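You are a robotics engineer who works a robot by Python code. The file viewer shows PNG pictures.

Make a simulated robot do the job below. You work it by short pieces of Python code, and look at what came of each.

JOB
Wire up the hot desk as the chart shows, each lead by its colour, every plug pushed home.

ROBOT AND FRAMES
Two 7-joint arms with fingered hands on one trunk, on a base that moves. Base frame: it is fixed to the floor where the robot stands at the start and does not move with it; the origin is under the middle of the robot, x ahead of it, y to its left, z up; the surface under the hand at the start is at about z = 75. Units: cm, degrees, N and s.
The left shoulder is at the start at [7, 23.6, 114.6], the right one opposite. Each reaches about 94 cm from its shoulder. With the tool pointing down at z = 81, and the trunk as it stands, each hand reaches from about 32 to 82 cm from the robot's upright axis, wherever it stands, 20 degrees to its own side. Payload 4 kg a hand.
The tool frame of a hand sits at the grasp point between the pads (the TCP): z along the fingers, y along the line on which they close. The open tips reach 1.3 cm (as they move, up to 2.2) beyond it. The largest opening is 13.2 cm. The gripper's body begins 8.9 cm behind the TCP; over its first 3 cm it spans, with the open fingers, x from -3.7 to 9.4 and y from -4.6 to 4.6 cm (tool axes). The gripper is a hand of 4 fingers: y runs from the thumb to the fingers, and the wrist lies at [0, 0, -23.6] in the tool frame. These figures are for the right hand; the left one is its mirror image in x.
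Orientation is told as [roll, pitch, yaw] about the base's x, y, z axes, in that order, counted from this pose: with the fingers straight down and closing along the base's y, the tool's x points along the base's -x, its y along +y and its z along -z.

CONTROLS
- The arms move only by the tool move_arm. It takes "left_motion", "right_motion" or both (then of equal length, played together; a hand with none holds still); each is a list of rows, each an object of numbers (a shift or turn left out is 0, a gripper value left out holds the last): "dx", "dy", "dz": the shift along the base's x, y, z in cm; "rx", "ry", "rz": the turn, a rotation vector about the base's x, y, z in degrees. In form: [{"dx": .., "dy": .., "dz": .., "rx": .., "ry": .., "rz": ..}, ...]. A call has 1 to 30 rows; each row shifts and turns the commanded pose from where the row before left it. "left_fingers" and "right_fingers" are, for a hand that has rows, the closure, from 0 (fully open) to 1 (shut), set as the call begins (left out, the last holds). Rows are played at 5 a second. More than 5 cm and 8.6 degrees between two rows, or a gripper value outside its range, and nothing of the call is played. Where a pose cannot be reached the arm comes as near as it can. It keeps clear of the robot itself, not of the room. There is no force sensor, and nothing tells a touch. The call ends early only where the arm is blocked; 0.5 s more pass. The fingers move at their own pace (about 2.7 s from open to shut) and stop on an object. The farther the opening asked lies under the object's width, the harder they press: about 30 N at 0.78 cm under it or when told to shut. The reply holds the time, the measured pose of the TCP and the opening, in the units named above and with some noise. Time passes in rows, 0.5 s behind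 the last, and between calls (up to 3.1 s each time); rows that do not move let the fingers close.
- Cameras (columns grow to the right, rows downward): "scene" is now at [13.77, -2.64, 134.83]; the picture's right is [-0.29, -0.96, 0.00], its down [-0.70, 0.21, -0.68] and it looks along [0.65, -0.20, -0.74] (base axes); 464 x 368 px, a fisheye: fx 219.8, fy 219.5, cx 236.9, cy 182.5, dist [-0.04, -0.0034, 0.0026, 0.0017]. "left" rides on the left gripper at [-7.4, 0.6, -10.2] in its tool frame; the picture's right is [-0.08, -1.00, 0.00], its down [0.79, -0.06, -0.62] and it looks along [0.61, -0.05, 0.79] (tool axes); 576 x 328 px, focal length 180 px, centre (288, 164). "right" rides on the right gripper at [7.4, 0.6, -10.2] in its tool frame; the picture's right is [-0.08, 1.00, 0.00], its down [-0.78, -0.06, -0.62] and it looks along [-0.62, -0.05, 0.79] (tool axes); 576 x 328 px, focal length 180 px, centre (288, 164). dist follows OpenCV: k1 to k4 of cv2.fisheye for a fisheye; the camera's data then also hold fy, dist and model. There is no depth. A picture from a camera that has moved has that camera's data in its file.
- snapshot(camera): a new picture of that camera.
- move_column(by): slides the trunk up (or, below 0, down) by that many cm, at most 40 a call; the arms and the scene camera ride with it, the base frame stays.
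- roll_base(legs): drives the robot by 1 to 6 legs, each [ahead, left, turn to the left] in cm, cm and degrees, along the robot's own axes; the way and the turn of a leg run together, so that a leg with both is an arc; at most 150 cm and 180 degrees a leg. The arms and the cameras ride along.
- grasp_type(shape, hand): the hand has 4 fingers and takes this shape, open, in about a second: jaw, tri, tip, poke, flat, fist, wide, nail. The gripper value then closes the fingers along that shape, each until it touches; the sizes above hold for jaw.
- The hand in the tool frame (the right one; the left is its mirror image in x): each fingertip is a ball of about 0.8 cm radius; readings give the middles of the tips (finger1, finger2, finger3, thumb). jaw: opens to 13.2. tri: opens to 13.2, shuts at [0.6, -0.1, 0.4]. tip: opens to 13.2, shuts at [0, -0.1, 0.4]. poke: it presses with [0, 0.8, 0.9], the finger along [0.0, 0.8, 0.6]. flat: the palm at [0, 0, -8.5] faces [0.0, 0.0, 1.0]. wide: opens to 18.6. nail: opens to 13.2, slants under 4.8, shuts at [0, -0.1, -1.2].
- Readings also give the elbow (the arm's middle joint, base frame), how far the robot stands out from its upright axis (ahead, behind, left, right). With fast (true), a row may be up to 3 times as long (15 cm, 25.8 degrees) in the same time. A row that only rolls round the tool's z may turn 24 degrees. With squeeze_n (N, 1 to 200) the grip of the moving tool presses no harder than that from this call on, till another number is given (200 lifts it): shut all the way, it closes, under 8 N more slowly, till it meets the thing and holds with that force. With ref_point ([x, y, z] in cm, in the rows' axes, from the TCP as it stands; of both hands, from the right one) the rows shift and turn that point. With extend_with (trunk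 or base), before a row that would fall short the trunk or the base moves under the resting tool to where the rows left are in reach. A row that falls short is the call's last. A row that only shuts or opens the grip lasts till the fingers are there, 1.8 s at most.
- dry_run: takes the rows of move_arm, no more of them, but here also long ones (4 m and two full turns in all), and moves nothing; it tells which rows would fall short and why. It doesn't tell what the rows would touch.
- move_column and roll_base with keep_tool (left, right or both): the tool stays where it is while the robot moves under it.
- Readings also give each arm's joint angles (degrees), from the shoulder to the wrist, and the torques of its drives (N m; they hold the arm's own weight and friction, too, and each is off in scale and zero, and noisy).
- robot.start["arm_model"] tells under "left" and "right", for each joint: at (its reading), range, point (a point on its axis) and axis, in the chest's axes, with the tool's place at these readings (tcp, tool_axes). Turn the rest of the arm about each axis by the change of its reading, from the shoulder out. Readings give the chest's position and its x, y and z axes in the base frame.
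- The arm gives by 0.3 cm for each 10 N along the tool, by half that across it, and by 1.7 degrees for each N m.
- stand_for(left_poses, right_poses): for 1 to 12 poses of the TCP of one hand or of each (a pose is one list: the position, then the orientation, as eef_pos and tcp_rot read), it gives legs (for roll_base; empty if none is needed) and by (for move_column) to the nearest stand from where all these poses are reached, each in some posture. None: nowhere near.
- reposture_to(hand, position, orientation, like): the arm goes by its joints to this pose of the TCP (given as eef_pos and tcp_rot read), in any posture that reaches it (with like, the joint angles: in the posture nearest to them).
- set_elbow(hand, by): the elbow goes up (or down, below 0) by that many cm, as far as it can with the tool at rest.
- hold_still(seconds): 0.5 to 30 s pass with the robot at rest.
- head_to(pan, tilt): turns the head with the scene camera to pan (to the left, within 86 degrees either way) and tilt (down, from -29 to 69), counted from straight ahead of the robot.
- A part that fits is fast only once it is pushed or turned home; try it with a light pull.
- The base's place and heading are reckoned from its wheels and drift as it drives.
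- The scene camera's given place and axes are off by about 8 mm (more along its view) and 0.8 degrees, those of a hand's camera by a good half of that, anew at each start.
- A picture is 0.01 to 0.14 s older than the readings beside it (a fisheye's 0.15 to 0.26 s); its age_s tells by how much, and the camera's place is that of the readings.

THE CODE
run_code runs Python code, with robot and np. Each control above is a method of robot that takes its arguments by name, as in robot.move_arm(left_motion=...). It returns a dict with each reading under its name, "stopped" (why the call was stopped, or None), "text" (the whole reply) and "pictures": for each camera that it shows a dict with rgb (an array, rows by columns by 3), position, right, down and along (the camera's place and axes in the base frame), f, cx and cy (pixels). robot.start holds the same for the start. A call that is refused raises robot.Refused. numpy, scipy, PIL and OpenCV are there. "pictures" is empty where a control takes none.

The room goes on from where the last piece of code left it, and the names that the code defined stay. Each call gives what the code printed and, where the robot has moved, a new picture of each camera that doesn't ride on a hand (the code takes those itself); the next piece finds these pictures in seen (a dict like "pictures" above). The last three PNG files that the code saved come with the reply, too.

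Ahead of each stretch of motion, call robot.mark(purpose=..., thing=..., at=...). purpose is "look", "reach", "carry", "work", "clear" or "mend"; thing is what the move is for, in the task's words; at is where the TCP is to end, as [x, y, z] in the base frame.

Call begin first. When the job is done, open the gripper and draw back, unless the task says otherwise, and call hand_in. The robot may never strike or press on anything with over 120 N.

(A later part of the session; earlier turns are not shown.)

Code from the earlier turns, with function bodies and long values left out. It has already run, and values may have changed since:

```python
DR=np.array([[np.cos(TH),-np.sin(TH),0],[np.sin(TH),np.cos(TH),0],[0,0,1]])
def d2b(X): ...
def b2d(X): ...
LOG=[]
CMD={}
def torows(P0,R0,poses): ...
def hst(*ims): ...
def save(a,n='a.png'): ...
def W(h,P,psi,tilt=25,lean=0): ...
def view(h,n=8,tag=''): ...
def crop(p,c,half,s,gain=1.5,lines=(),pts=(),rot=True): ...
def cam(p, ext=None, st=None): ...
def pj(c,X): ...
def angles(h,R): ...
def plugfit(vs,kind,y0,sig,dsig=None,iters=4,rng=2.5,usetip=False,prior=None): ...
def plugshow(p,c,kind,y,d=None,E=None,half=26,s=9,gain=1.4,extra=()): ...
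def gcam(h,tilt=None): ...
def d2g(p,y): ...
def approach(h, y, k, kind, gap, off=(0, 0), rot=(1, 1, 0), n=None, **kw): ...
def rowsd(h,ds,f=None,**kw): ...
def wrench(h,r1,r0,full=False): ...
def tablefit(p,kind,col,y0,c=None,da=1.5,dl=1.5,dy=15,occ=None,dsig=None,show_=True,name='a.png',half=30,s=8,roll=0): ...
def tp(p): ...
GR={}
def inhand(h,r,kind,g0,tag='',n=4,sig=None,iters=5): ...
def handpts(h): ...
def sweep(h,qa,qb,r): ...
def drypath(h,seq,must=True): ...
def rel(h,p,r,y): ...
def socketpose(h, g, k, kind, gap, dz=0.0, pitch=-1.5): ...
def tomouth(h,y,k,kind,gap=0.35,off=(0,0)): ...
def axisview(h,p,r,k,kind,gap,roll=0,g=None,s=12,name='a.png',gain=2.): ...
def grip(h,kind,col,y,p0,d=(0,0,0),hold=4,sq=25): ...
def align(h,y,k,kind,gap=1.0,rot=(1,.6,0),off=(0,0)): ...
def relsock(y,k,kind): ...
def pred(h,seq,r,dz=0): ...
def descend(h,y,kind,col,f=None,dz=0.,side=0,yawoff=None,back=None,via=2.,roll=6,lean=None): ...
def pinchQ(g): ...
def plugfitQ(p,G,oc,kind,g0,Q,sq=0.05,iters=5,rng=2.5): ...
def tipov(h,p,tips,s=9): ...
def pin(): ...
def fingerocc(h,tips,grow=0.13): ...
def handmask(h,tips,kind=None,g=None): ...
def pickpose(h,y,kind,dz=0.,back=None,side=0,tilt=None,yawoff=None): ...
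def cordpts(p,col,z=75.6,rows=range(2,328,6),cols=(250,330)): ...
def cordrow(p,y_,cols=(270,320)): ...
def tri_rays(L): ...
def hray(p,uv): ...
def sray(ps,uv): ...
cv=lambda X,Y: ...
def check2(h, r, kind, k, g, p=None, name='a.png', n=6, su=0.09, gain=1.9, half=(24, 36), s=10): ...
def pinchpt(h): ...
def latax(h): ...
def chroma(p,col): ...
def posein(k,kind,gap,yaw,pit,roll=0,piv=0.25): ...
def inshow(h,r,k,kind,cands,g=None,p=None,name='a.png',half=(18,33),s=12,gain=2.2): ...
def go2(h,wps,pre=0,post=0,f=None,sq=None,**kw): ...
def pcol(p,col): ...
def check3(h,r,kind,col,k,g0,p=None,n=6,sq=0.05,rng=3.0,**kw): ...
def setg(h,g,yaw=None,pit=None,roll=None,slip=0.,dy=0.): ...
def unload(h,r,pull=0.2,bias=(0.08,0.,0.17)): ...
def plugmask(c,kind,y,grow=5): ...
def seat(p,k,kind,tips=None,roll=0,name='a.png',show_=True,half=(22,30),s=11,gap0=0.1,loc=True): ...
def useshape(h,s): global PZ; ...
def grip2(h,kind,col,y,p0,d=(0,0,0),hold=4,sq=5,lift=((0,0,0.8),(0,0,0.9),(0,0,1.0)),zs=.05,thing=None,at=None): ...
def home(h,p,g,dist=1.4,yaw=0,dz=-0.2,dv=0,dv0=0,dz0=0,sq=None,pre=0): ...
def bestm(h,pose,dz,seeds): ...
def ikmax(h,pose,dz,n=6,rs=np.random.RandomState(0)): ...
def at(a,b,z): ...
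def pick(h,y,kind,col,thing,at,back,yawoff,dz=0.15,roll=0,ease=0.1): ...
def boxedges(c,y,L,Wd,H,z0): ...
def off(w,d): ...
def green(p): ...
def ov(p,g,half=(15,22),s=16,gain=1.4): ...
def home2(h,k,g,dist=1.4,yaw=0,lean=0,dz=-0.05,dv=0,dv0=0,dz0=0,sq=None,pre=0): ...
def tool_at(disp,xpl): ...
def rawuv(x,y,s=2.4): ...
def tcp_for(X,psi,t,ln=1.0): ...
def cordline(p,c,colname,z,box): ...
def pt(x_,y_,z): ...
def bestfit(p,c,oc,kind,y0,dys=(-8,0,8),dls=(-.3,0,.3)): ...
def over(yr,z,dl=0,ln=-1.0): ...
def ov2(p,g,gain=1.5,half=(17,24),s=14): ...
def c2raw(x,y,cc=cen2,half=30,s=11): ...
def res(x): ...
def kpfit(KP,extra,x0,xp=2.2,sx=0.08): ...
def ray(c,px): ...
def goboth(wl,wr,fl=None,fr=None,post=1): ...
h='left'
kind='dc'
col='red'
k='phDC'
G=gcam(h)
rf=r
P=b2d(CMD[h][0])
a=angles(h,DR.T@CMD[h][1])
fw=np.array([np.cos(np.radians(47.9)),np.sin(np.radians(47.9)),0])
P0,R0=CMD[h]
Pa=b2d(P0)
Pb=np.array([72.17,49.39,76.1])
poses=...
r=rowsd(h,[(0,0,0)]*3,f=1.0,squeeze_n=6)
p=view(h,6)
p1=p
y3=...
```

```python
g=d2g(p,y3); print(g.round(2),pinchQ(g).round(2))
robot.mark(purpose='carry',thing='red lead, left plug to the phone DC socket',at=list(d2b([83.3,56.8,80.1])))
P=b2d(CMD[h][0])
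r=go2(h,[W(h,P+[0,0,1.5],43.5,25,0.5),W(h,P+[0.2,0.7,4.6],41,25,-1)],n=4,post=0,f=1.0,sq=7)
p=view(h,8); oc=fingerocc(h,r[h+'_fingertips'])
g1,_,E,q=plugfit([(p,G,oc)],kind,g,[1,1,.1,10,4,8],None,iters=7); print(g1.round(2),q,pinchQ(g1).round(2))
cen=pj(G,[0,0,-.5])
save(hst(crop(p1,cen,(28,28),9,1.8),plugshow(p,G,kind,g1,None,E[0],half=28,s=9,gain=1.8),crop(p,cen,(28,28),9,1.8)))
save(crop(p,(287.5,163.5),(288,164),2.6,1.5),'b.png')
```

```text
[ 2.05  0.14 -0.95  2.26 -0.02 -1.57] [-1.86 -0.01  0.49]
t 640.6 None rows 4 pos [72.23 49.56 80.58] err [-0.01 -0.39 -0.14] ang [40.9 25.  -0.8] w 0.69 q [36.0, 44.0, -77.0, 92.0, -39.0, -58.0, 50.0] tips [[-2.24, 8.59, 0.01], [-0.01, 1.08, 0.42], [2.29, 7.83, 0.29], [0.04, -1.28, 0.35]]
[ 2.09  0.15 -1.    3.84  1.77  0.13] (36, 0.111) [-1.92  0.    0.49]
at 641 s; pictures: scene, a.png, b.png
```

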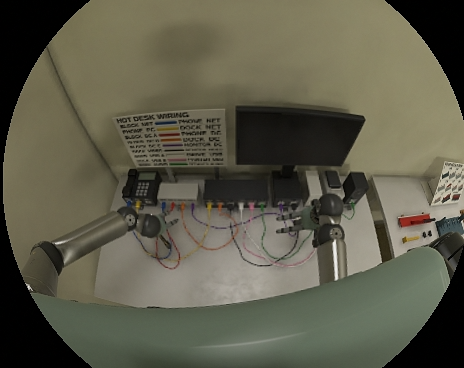

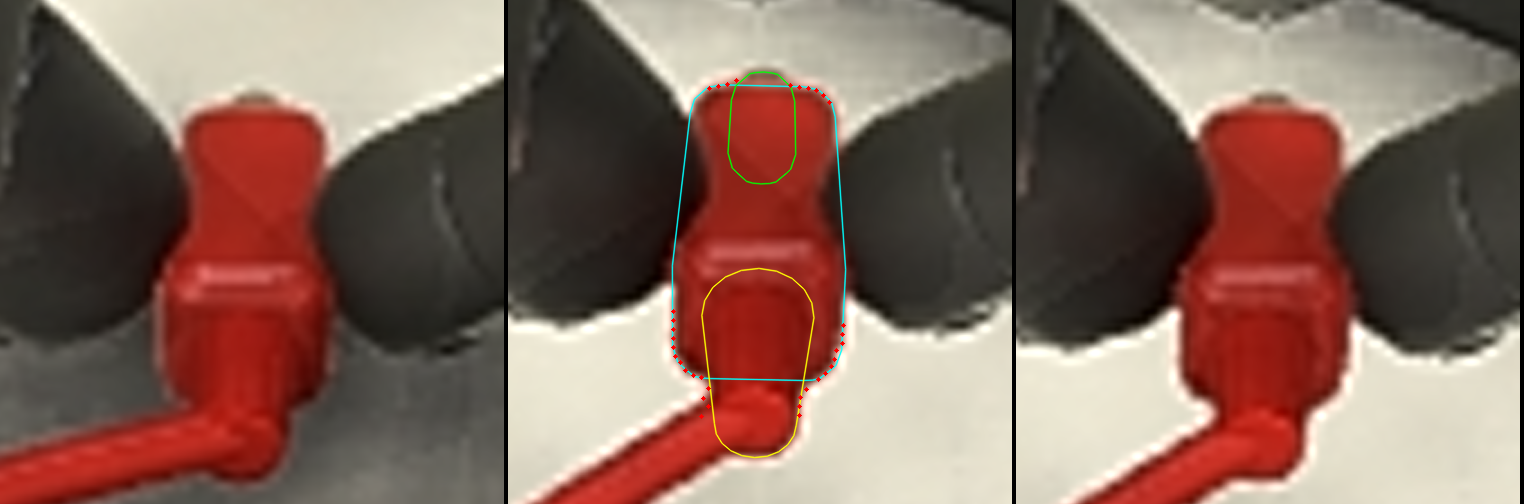

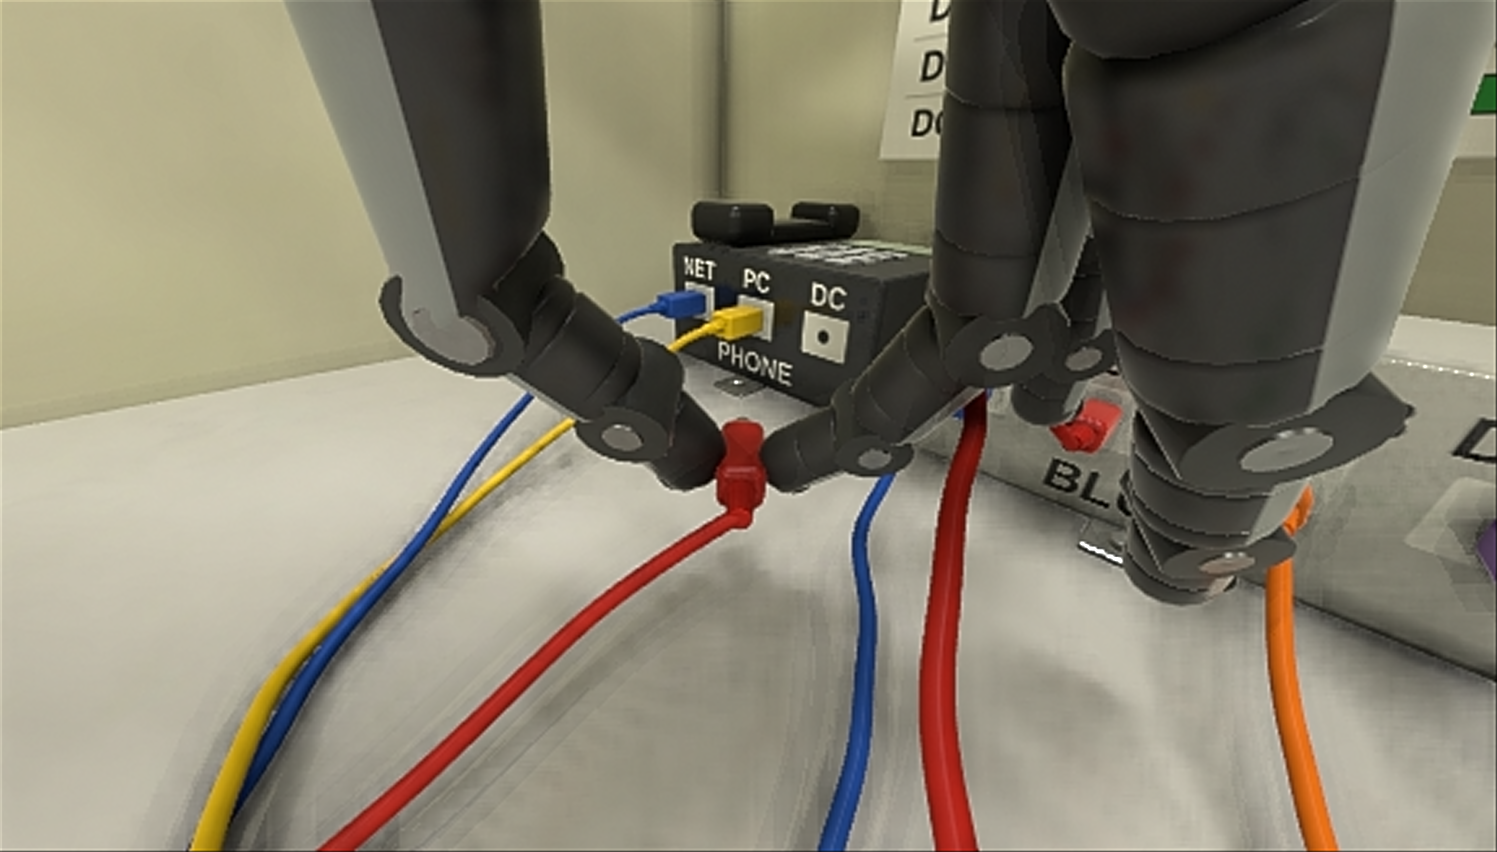

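```python
g=g1.copy(); GR[h]=pinchQ(g)
r=go2(h,[W(h,[73.8,49.2,80.8],6,24,2)],post=1)
p,g1,E=inhand(h,r,kind,g,n=6,sig=0.1)
save(hst(plugshow(p,G,kind,g1,None,E,half=28,s=9,gain=1.8),crop(p,cen,(28,28),9,1.8)))
save(crop(p,(287.5,163.5),(288,164),2.6,1.5),'b.png')
```

```text
t 642.8 None rows 8 pos [73.88 48.88 80.9 ] err [ 0.08 -0.32  0.1 ] ang [ 5.8 24.2  2. ] w 0.69 q [46.0, 50.0, -92.0, 93.0, -26.0, -41.0, 16.0] tips [[-2.37, 8.92, -0.23], [0.01, 1.17, 0.54], [2.31, 8.94, -0.21], [-0.05, -1.43, 0.43]]
   in hand [ 2.11  0.12 -1.06  3.76  2.28  2.14] slip [ 0.02 -0.04] bias 0.02 39 0.13
at 643 s; pictures: scene, a.png, b.png
```

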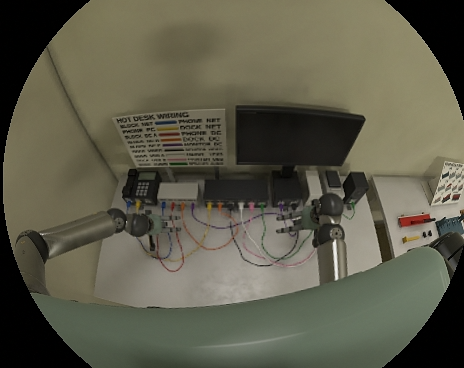

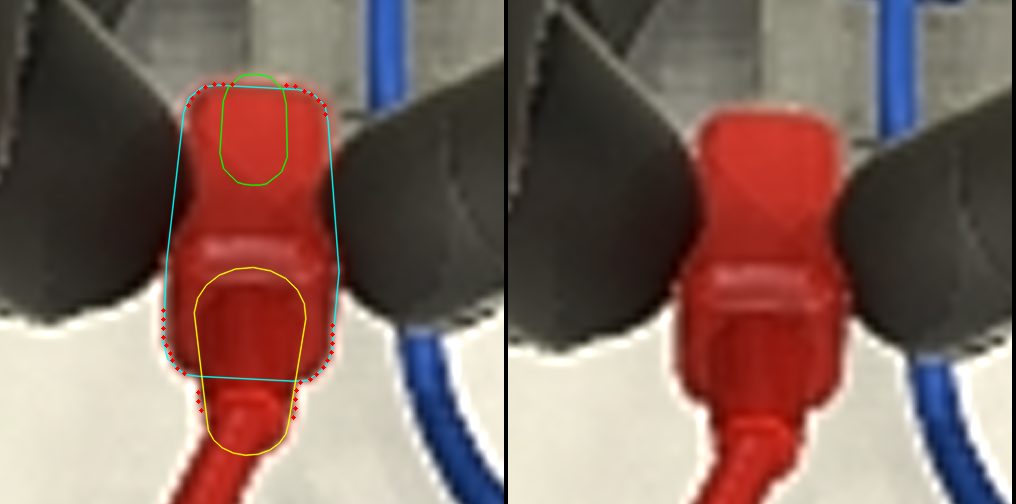

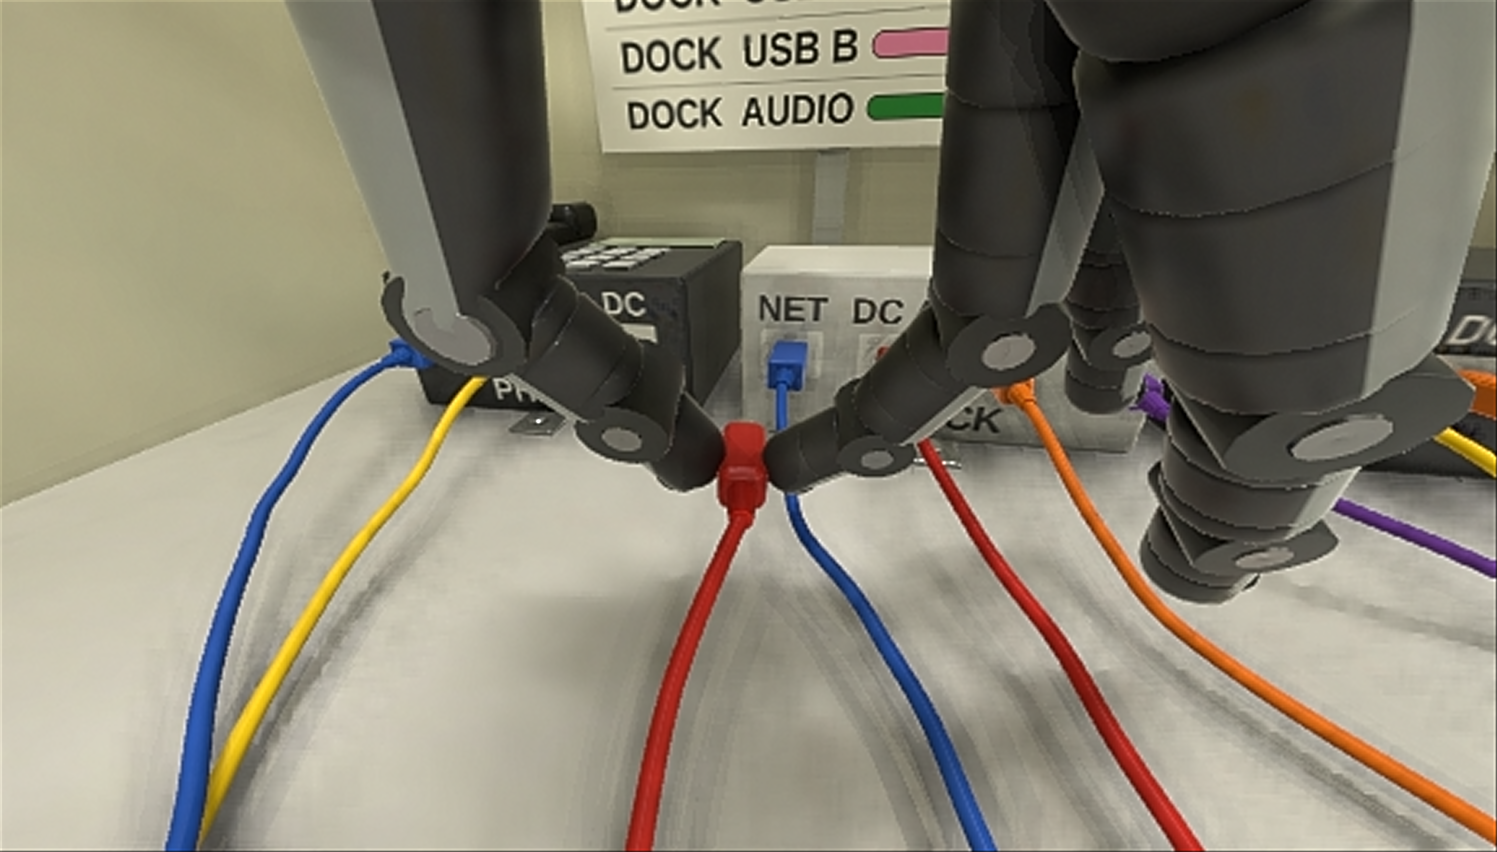

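```python
g=(g+g1)/2
P,psi,tl=socketpose(h,g,k,kind,2.8,dz=0.8,pitch=g[4]); print(P,psi,tl)
r=go2(h,[W(h,[76,53.5,81.6],0,25,-0.5),W(h,P,psi,tl,-2)],v=3.0,post=1); rf=r
p,g,y=check3(h,r,kind,col,k,g,sq=0.05)
```

```text
[79.35419929 56.82463782 80.92671879] -3.802733549936785 27.025581250804485
t 644.3 None rows 6 pos [79.3  56.7  80.93] err [-0.06 -0.13  0.  ] ang [-3.7 26.9 -2.2] w 0.69 q [48.0, 52.0, -92.0, 78.0, -22.0, -17.0, 0.0] tips [[-2.26, 8.96, -0.27], [0.01, 1.17, 0.54], [2.31, 8.94, -0.21], [-0.05, -1.43, 0.43]]
   in hand [ 2.07  0.08 -1.02  3.05  2.19  1.56] slip [-0.02 -0.01] bias 0.3 41 0.11
   sock3 phDC cam shift [-0.01  0.03 -0.01] [ 82. -57. -67.] res 6.2 hole px 26
   gap 3.75 tip [-2.75 -0.06  0.71] rear(v,z) [-0.03  0.73] ypr [-0.6  0.3 -0.7]
at 644 s; pictures: scene, a.png
```

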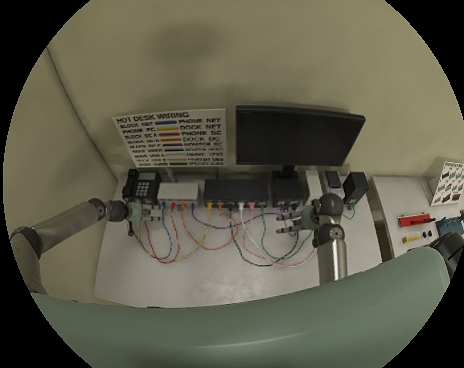

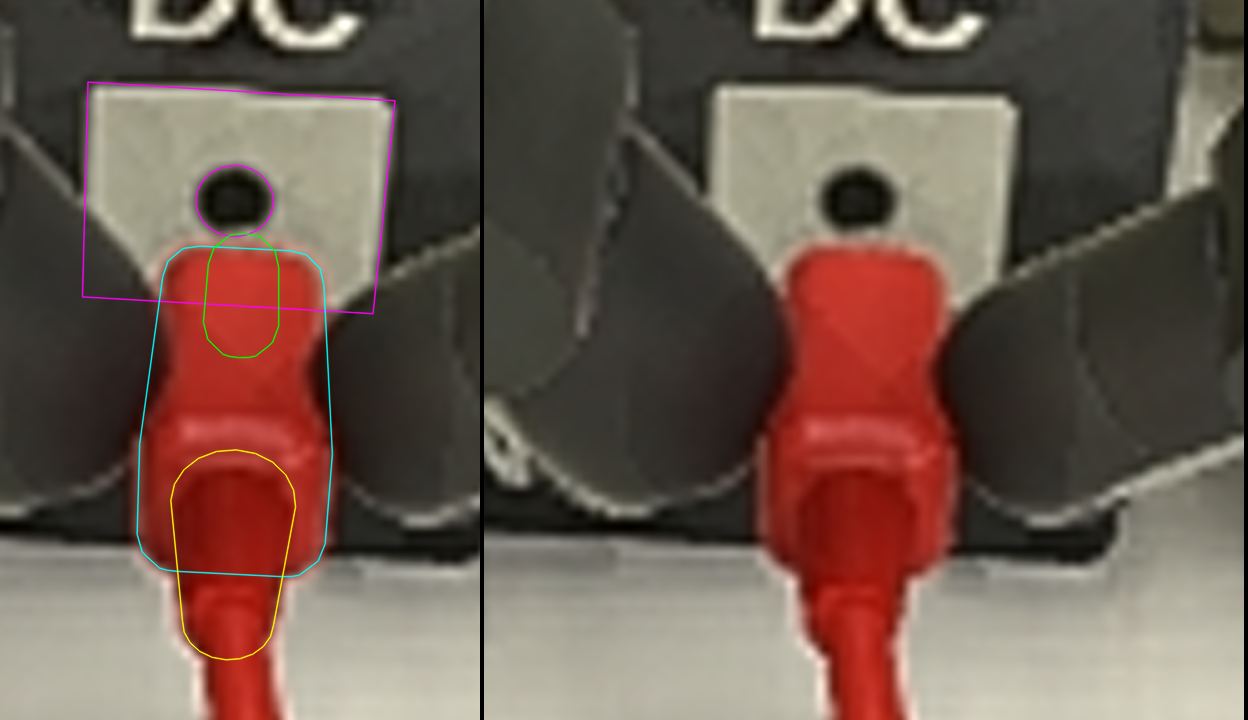

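```python
ym=y.copy(); ym[5]=3.0
b=approach(h,ym,k,kind,0.55,off=(0,0.18),rot=(0,0,1))
r=go2(h,[b],n=3,post=1); F=wrench(h,r,rf)
p,g,y=check3(h,r,kind,col,k,g,sq=0.05); tp(p)
save(crop(p,pj(G,[0,0,-.5])-[40,0],(170,70),4.4,1.6),'b.png')
```

```text
t 645.4 None rows 4 pos [81.79 56.74 80.33] err [ 0.24 -0.2  -0.06] ang [-3.8 27.5 -5.1] w 0.69 q [49.0, 49.0, -90.0, 71.0, -22.0, -11.0, -0.0] tips [[-2.26, 8.96, -0.27], [0.03, 1.18, 0.62], [2.31, 8.94, -0.21], [-0.05, -1.43, 0.43]]
   push force (desk) [-0.6  0.1  1.6] res [ 0.94 -0.35 -0.59 -0.39 -0.06  0.07  0.08]
   in hand [ 2.06  0.08 -0.99  2.95  0.8   0.89] slip [-0.04 -0.02] bias 0.32 43 0.11
   sock3 phDC cam shift [0.02 0.12 0.  ] [ 6.20000000e+01 -5.00000000e+01 -2.93530514e+11] res 7.5 hole px 0
   gap 1.38 tip [-0.38  0.03  0.26] rear(v,z) [0.06 0.18] ypr [-0.6 -1.5 -4.3]
   tool [81.8  56.87 80.31] [-3.6 27.4 -5.1] cmd [81.55 56.94 80.39]
at 645 s; pictures: scene, a.png, b.png
```

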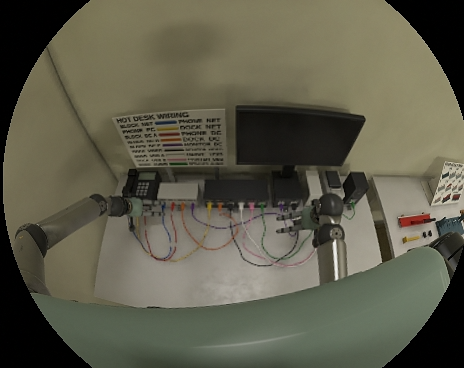

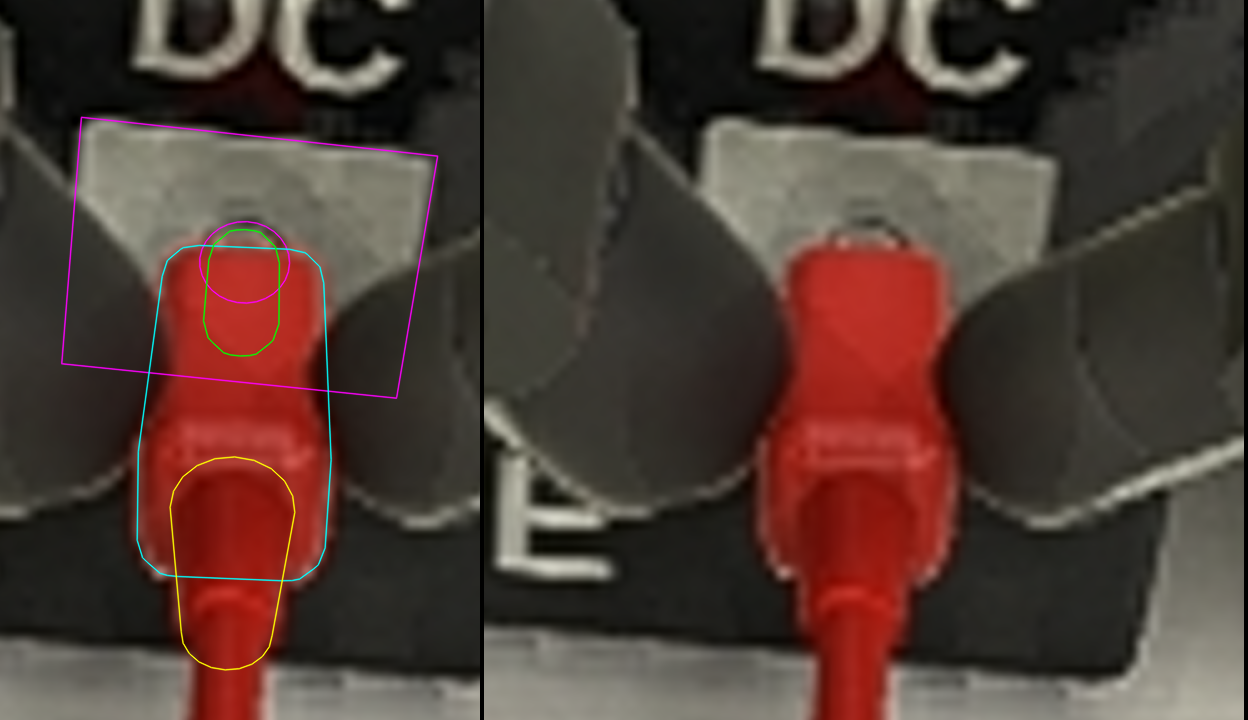

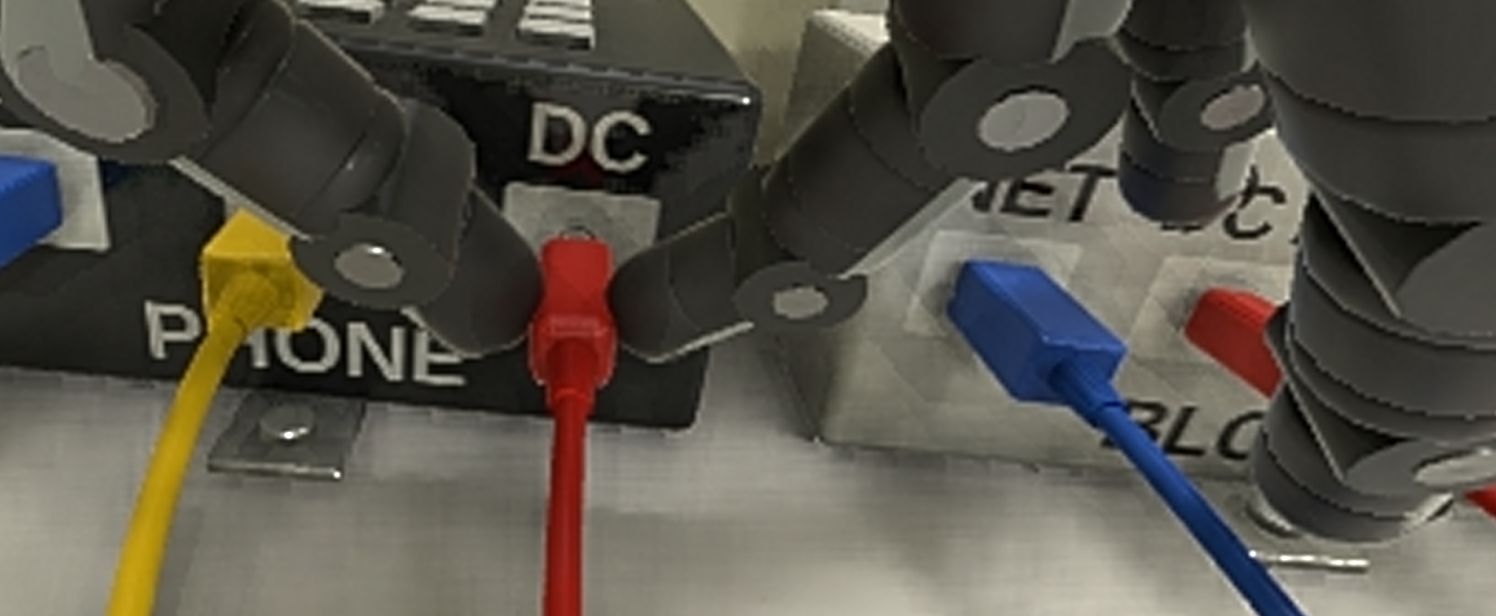

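```python
robot.mark(purpose='work',thing='red plug into the phone DC socket',at=list(d2b([83.3,56.9,80.05])))
r=rowsd(h,[(0.17,-0.02,-0.07),(0.22,0,-0.09),(0.22,0,-0.07),(0.15,0,0),(0,0,0)],f=1.0,squeeze_n=12); F=wrench(h,r,rf)
p,g,y=check3(h,r,kind,col,k,g,sq=0.05); tp(p)
```

```text
t 646.8 None pos [82.37 56.67 80.3 ] err [ 0.06 -0.25  0.14] ang [-3.6 27.4 -5.1] w 0.8 tips [[-2.31, 8.3, 0.22], [0.02, 1.18, 0.49], [2.31, 7.95, 0.28], [-0.02, -1.24, 0.32]] tq [19.35, 5.11, 9.85, 3.58, 2.03, 0.16, 0.24]
   push force (desk) [ 1.9 -0.2  1.6] res [ 1.55 -0.69 -0.87 -0.6  -0.1   0.1   0.07]
   in hand [ 2.03  0.17 -1.08  5.38  3.67  1.92] slip [-0.03 -0.01] bias 0.51 35 0.11
   sock3 phDC cam shift [ 0.    0.05 -0.07] [ 4.5000000e+01 -3.6000000e+01 -6.0576876e+07] res 6.8 hole px 0
   gap 0.79 tip [ 0.21  0.05 -0.05] rear(v,z) [-0.04  0.05] ypr [ 1.5  1.7 -3.4]
   tool [82.42 56.84 80.22] [-3.7 27.3 -5.1] cmd [82.31 56.92 80.16]
at 647 s; pictures: scene, a.png
```

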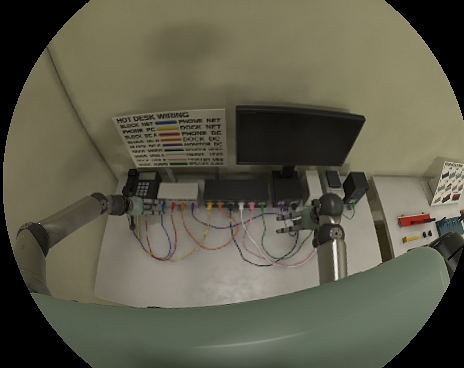

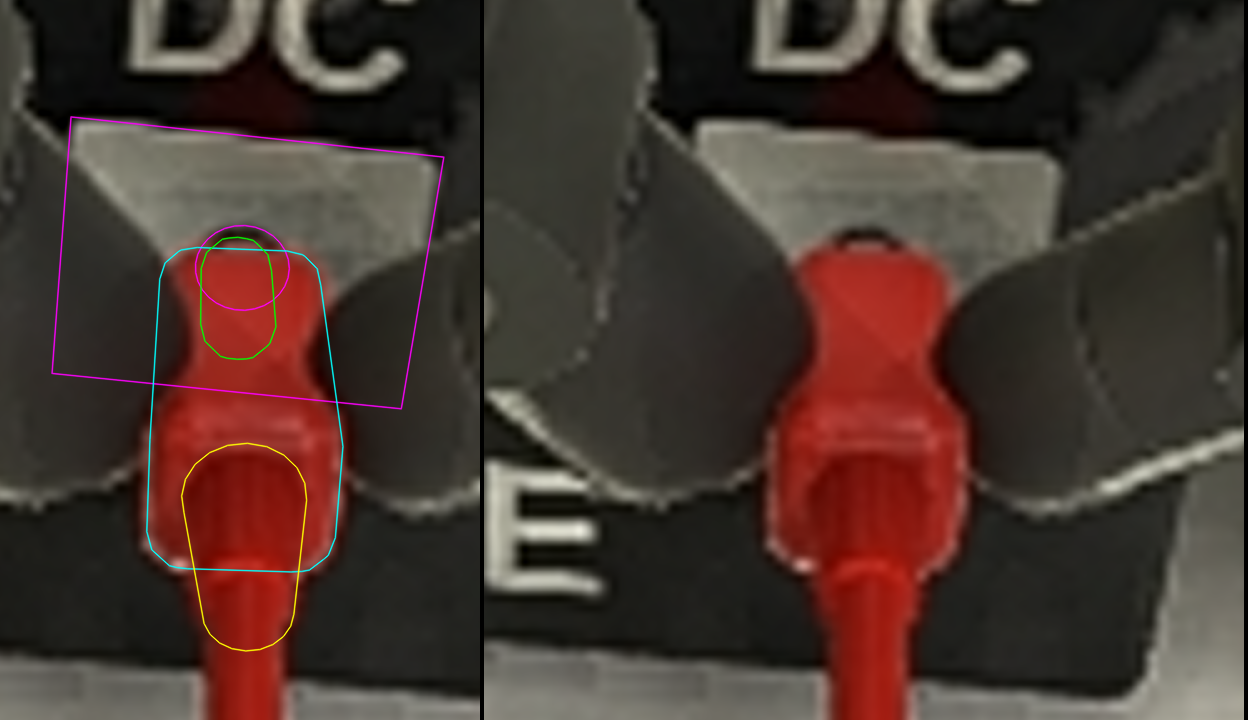

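```python
r,g=home(h,p,g,dist=1.55,yaw=-4.6,dz=-0.03,dz0=-0.06,dv0=0.04,sq=19,pre=0); F=wrench(h,r,rf)
p,c=inshow(h,r,k,kind,[(0.05,0,0,-4),(0.35,0,0,-4)],g=g,gain=1.7); tp(p)
save(crop(p,pj(G,[0,0,-.5])-[40,0],(170,70),4.4,1.7),'b.png')
```

```text
t 648.5 None pos [83.19 56.83 80.08] err [-0.67 -0.15  0.01] ang [-8.2 26.7 -4.9] w 0.77 tips [[-2.25, 7.98, 0.31], [0.02, 1.18, 0.49], [2.31, 7.77, 0.33], [-0.01, -1.1, 0.22]]
   push force (desk) [12.3 -0.1 -1.6] res [ 2.09 -1.57 -0.69 -0.78 -0.19  0.04  0.07]
   sock3 phDC cam shift [ 0.02  0.1  -0.07] [ 19. -13.   0.] res 5.8 hole px 0
   tips rel. socket [[-5.06, -7.45, 0.27], [-1.99, -0.97, 0.51], [-0.96, -7.64, 2.27], [-1.81, 1.32, 0.53]]
   tool [83.22 56.98 80.07] [-8.2 26.6 -5.2] cmd [83.86 56.98 80.07]
at 649 s; pictures: scene, a.png, b.png
```

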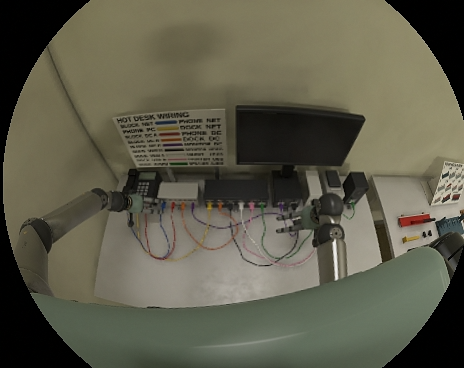

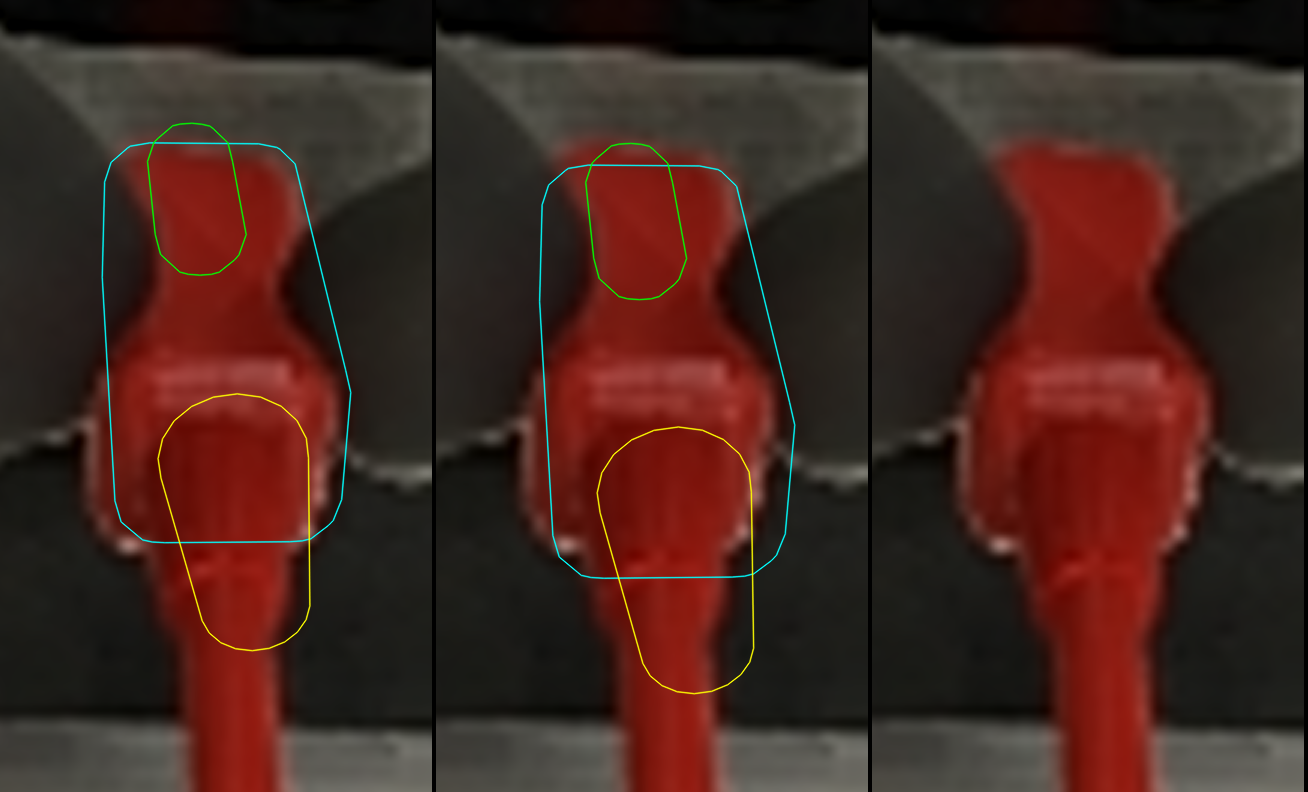

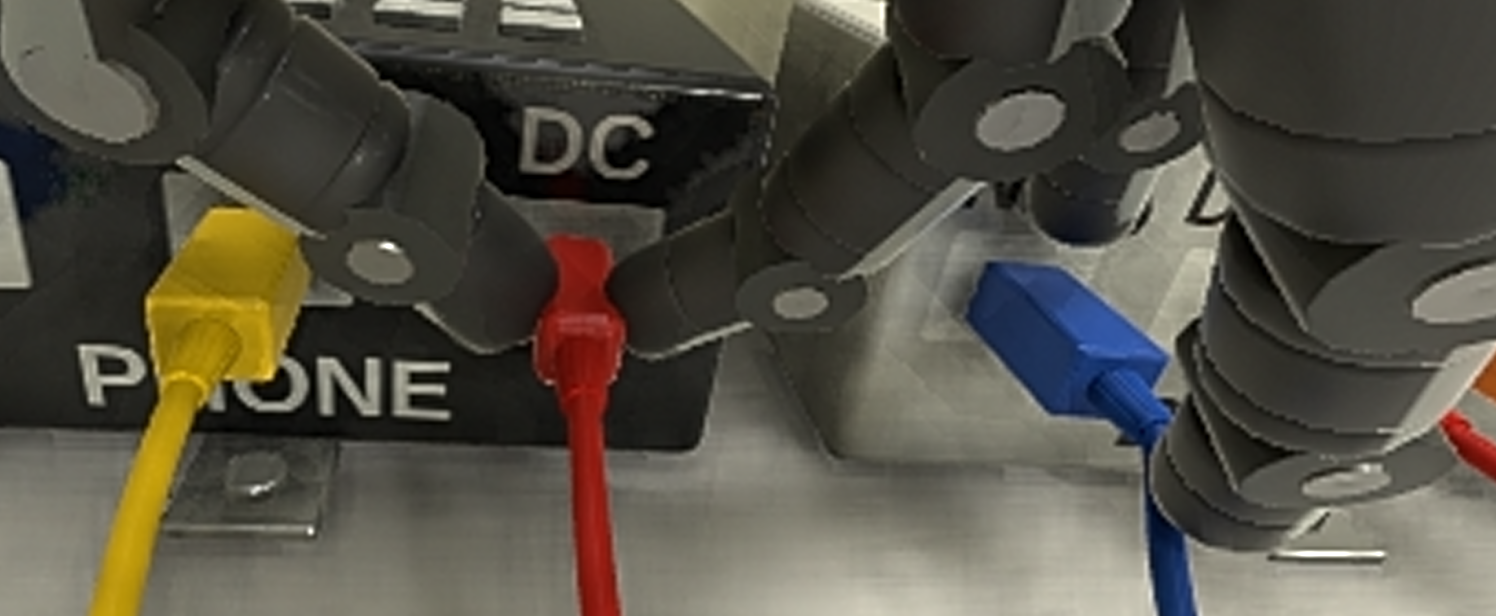

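```python
pb=p
r=rowsd(h,[(0.15,-0.08,0),(0.18,-0.05,0),(0,0,0)]); F=wrench(h,r,rf)
p,c=inshow(h,r,k,kind,[(0.05,0,0,-2)],g=g,gain=1.8,half=(24,33)); tp(p)
cc=pj(G,[0,0,-.5]); save(hst(crop(pb,cc,(45,45),8,2.0),crop(p,cc,(45,45),8,2.0)),'b.png')
```

```text
t 649.3 None pos [83.23 56.8  80.05] err [-0.96 -0.05 -0.02] ang [-8.3 26.4 -5. ] w 0.82 tips [[-2.25, 7.98, 0.31], [0.02, 1.18, 0.49], [2.31, 7.77, 0.33], [-0.01, -1.1, 0.22]] tq [26.99, 0.25, 14.14, 3.07, 5.5, 0.01, 0.29]
   push force (desk) [16.4 -1.2 -2.4] res [ 2.45 -1.69 -1.24 -0.98 -0.19  0.08  0.12]
   sock3 phDC cam shift [ 0.02  0.08 -0.01] [ 22. -17.   0.] res 5.8 hole px 0
   tips rel. socket [[-4.95, -7.49, 0.21], [-1.88, -1.01, 0.45], [-0.85, -7.69, 2.2], [-1.7, 1.28, 0.48]]
   tool [83.33 56.95 79.96] [-8.2 26.4 -5.1] cmd [84.19 56.85 80.07]
at 649 s; pictures: scene, a.png, b.png
```

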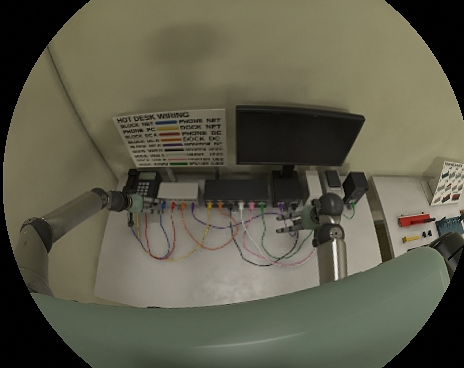

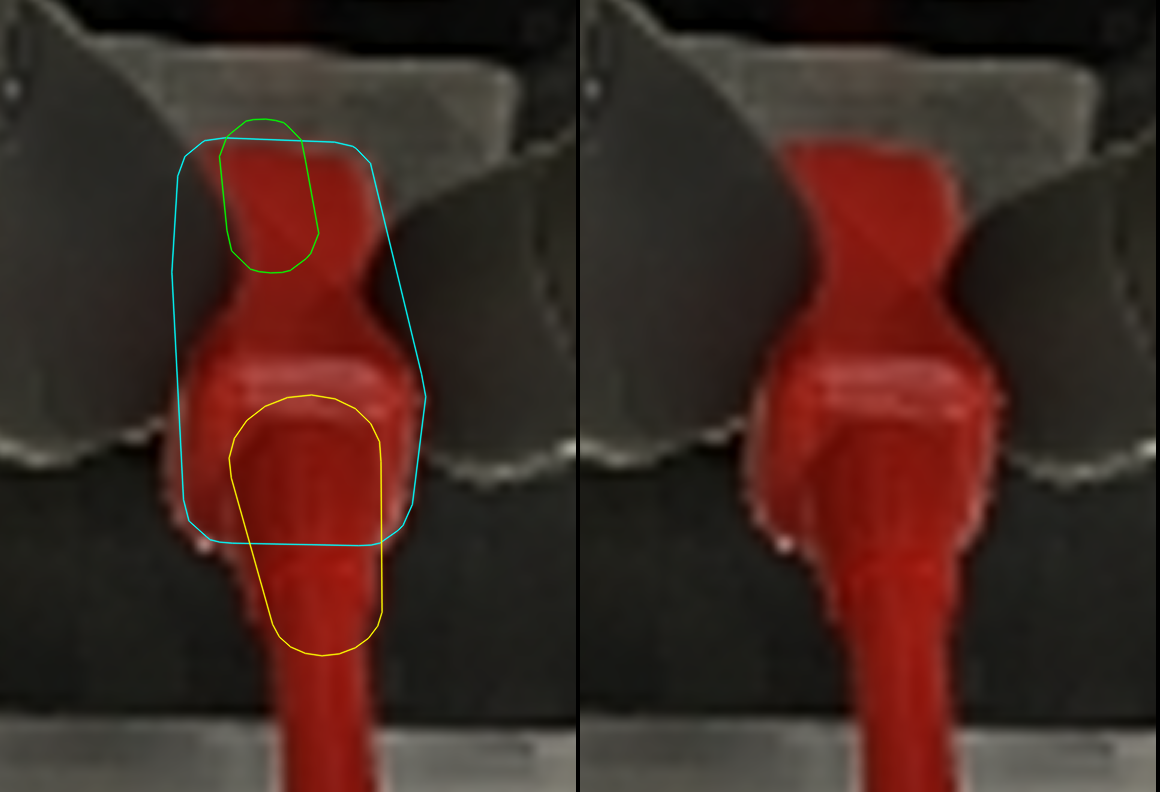

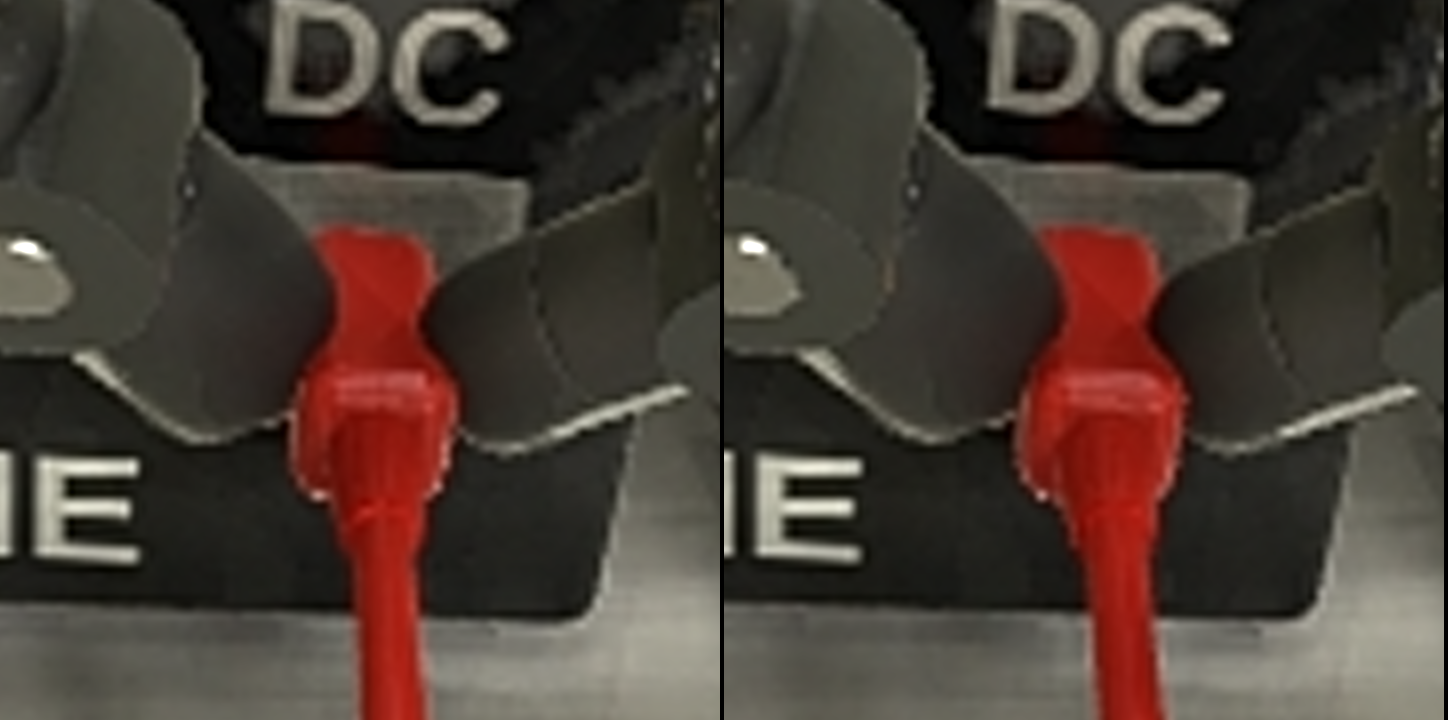

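```python
r=unload(h,r,pull=.33,bias=(0,-0.05,0)); F=wrench(h,r,rf)
P=b2d(CMD[h][0])
robot.mark(purpose='clear',thing='red plug in the phone DC socket',at=list(d2b(P+[-3.4,0,4.2])))
r=go2(h,[W(h,P+[-0.8,0,1.7],-8,26,-4),W(h,P+[-3.4,0,4.2],-5,24,-1)],pre=2,f=0.79,post=1,v=2.5)
rf=r
p=view(h,10); ys,im=seat(p,k,kind,tips=r[h+'_fingertips'],show_=False,s=9); ims=[im]
for kk,kd in [('phNET','net'),('phPC','net'),('phDC','dc'),('blNET','net'),('blA','dc'),('blB','dc')]:
    ys,im=seat(p,kk,kd,tips=r[h+'_fingertips'],show_=False,loc=False,s=9)
    if kk in('phPC','blNET','blA'): ims.append(im)
save(hst(*ims))
save(crop(p,(287.5,163.5),(288,164),2.6,1.5),'b.png')
```

```text
t 650.0 None pos [83.13 56.7  80.13] err [ 0.23 -0.15  0.08] ang [-8.3 27.2 -5.1] w 0.82 tips [[-2.25, 7.98, 0.31], [0.02, 1.18, 0.49], [2.31, 7.77, 0.33], [-0.01, -1.1, 0.22]] tq [16.63, 4.43, 8.53, 4.5, 1.1, 0.63, 0.18]
   push force (desk) [-1.4 -1.9  1.3] res [ 1.18 -0.64 -0.72 -0.67 -0.08  0.12  0.01]
t 652.5 None rows 7 pos [79.63 56.48 84.  ] err [ 0.13 -0.37 -0.25] ang [-5.  24.3 -1. ] w 2.84 q [54.0, 54.0, -92.0, 83.0, -30.0, -19.0, 3.0] tips [[-2.3, 10.29, -1.15], [0.03, 2.2, 0.55], [2.22, 10.29, -1.25], [0.08, -2.38, 0.29]]
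   sock3 phDC cam shift [0.02 0.14 0.08] [ 98. -78.   0.] res 9.7 hole px 0
  seated phDC gap 0.2 [0. 0.] [-0.3  0.1 -0.8] (65, 0.171)
  seated phNET gap 0.2 [-0.28 -0.  ] [0.7 0.1 4.1] (82, 0.16)
  seated phPC gap 0.06 [-0. -0.] [ 2.5 -0.6 18.4] (64, 0.531)
  seated phDC gap 0.31 [-0.09 -0.  ] [1.  0.1 4. ] (67, 0.161)
  seated blNET gap 0.11 [-0.01  0.  ] [-0.9 -0.3 -7.3] (71, 0.113)
  seated blA gap 0.29 [-0.01  0.01] [ 1.4  0.7 16. ] (84, 0.141)
  seated blB gap 0.34 [ 0.   -0.01] [-0.9 -1.1  4.3] (99, 0.1)
at 653 s; pictures: scene, a.png, b.png
```

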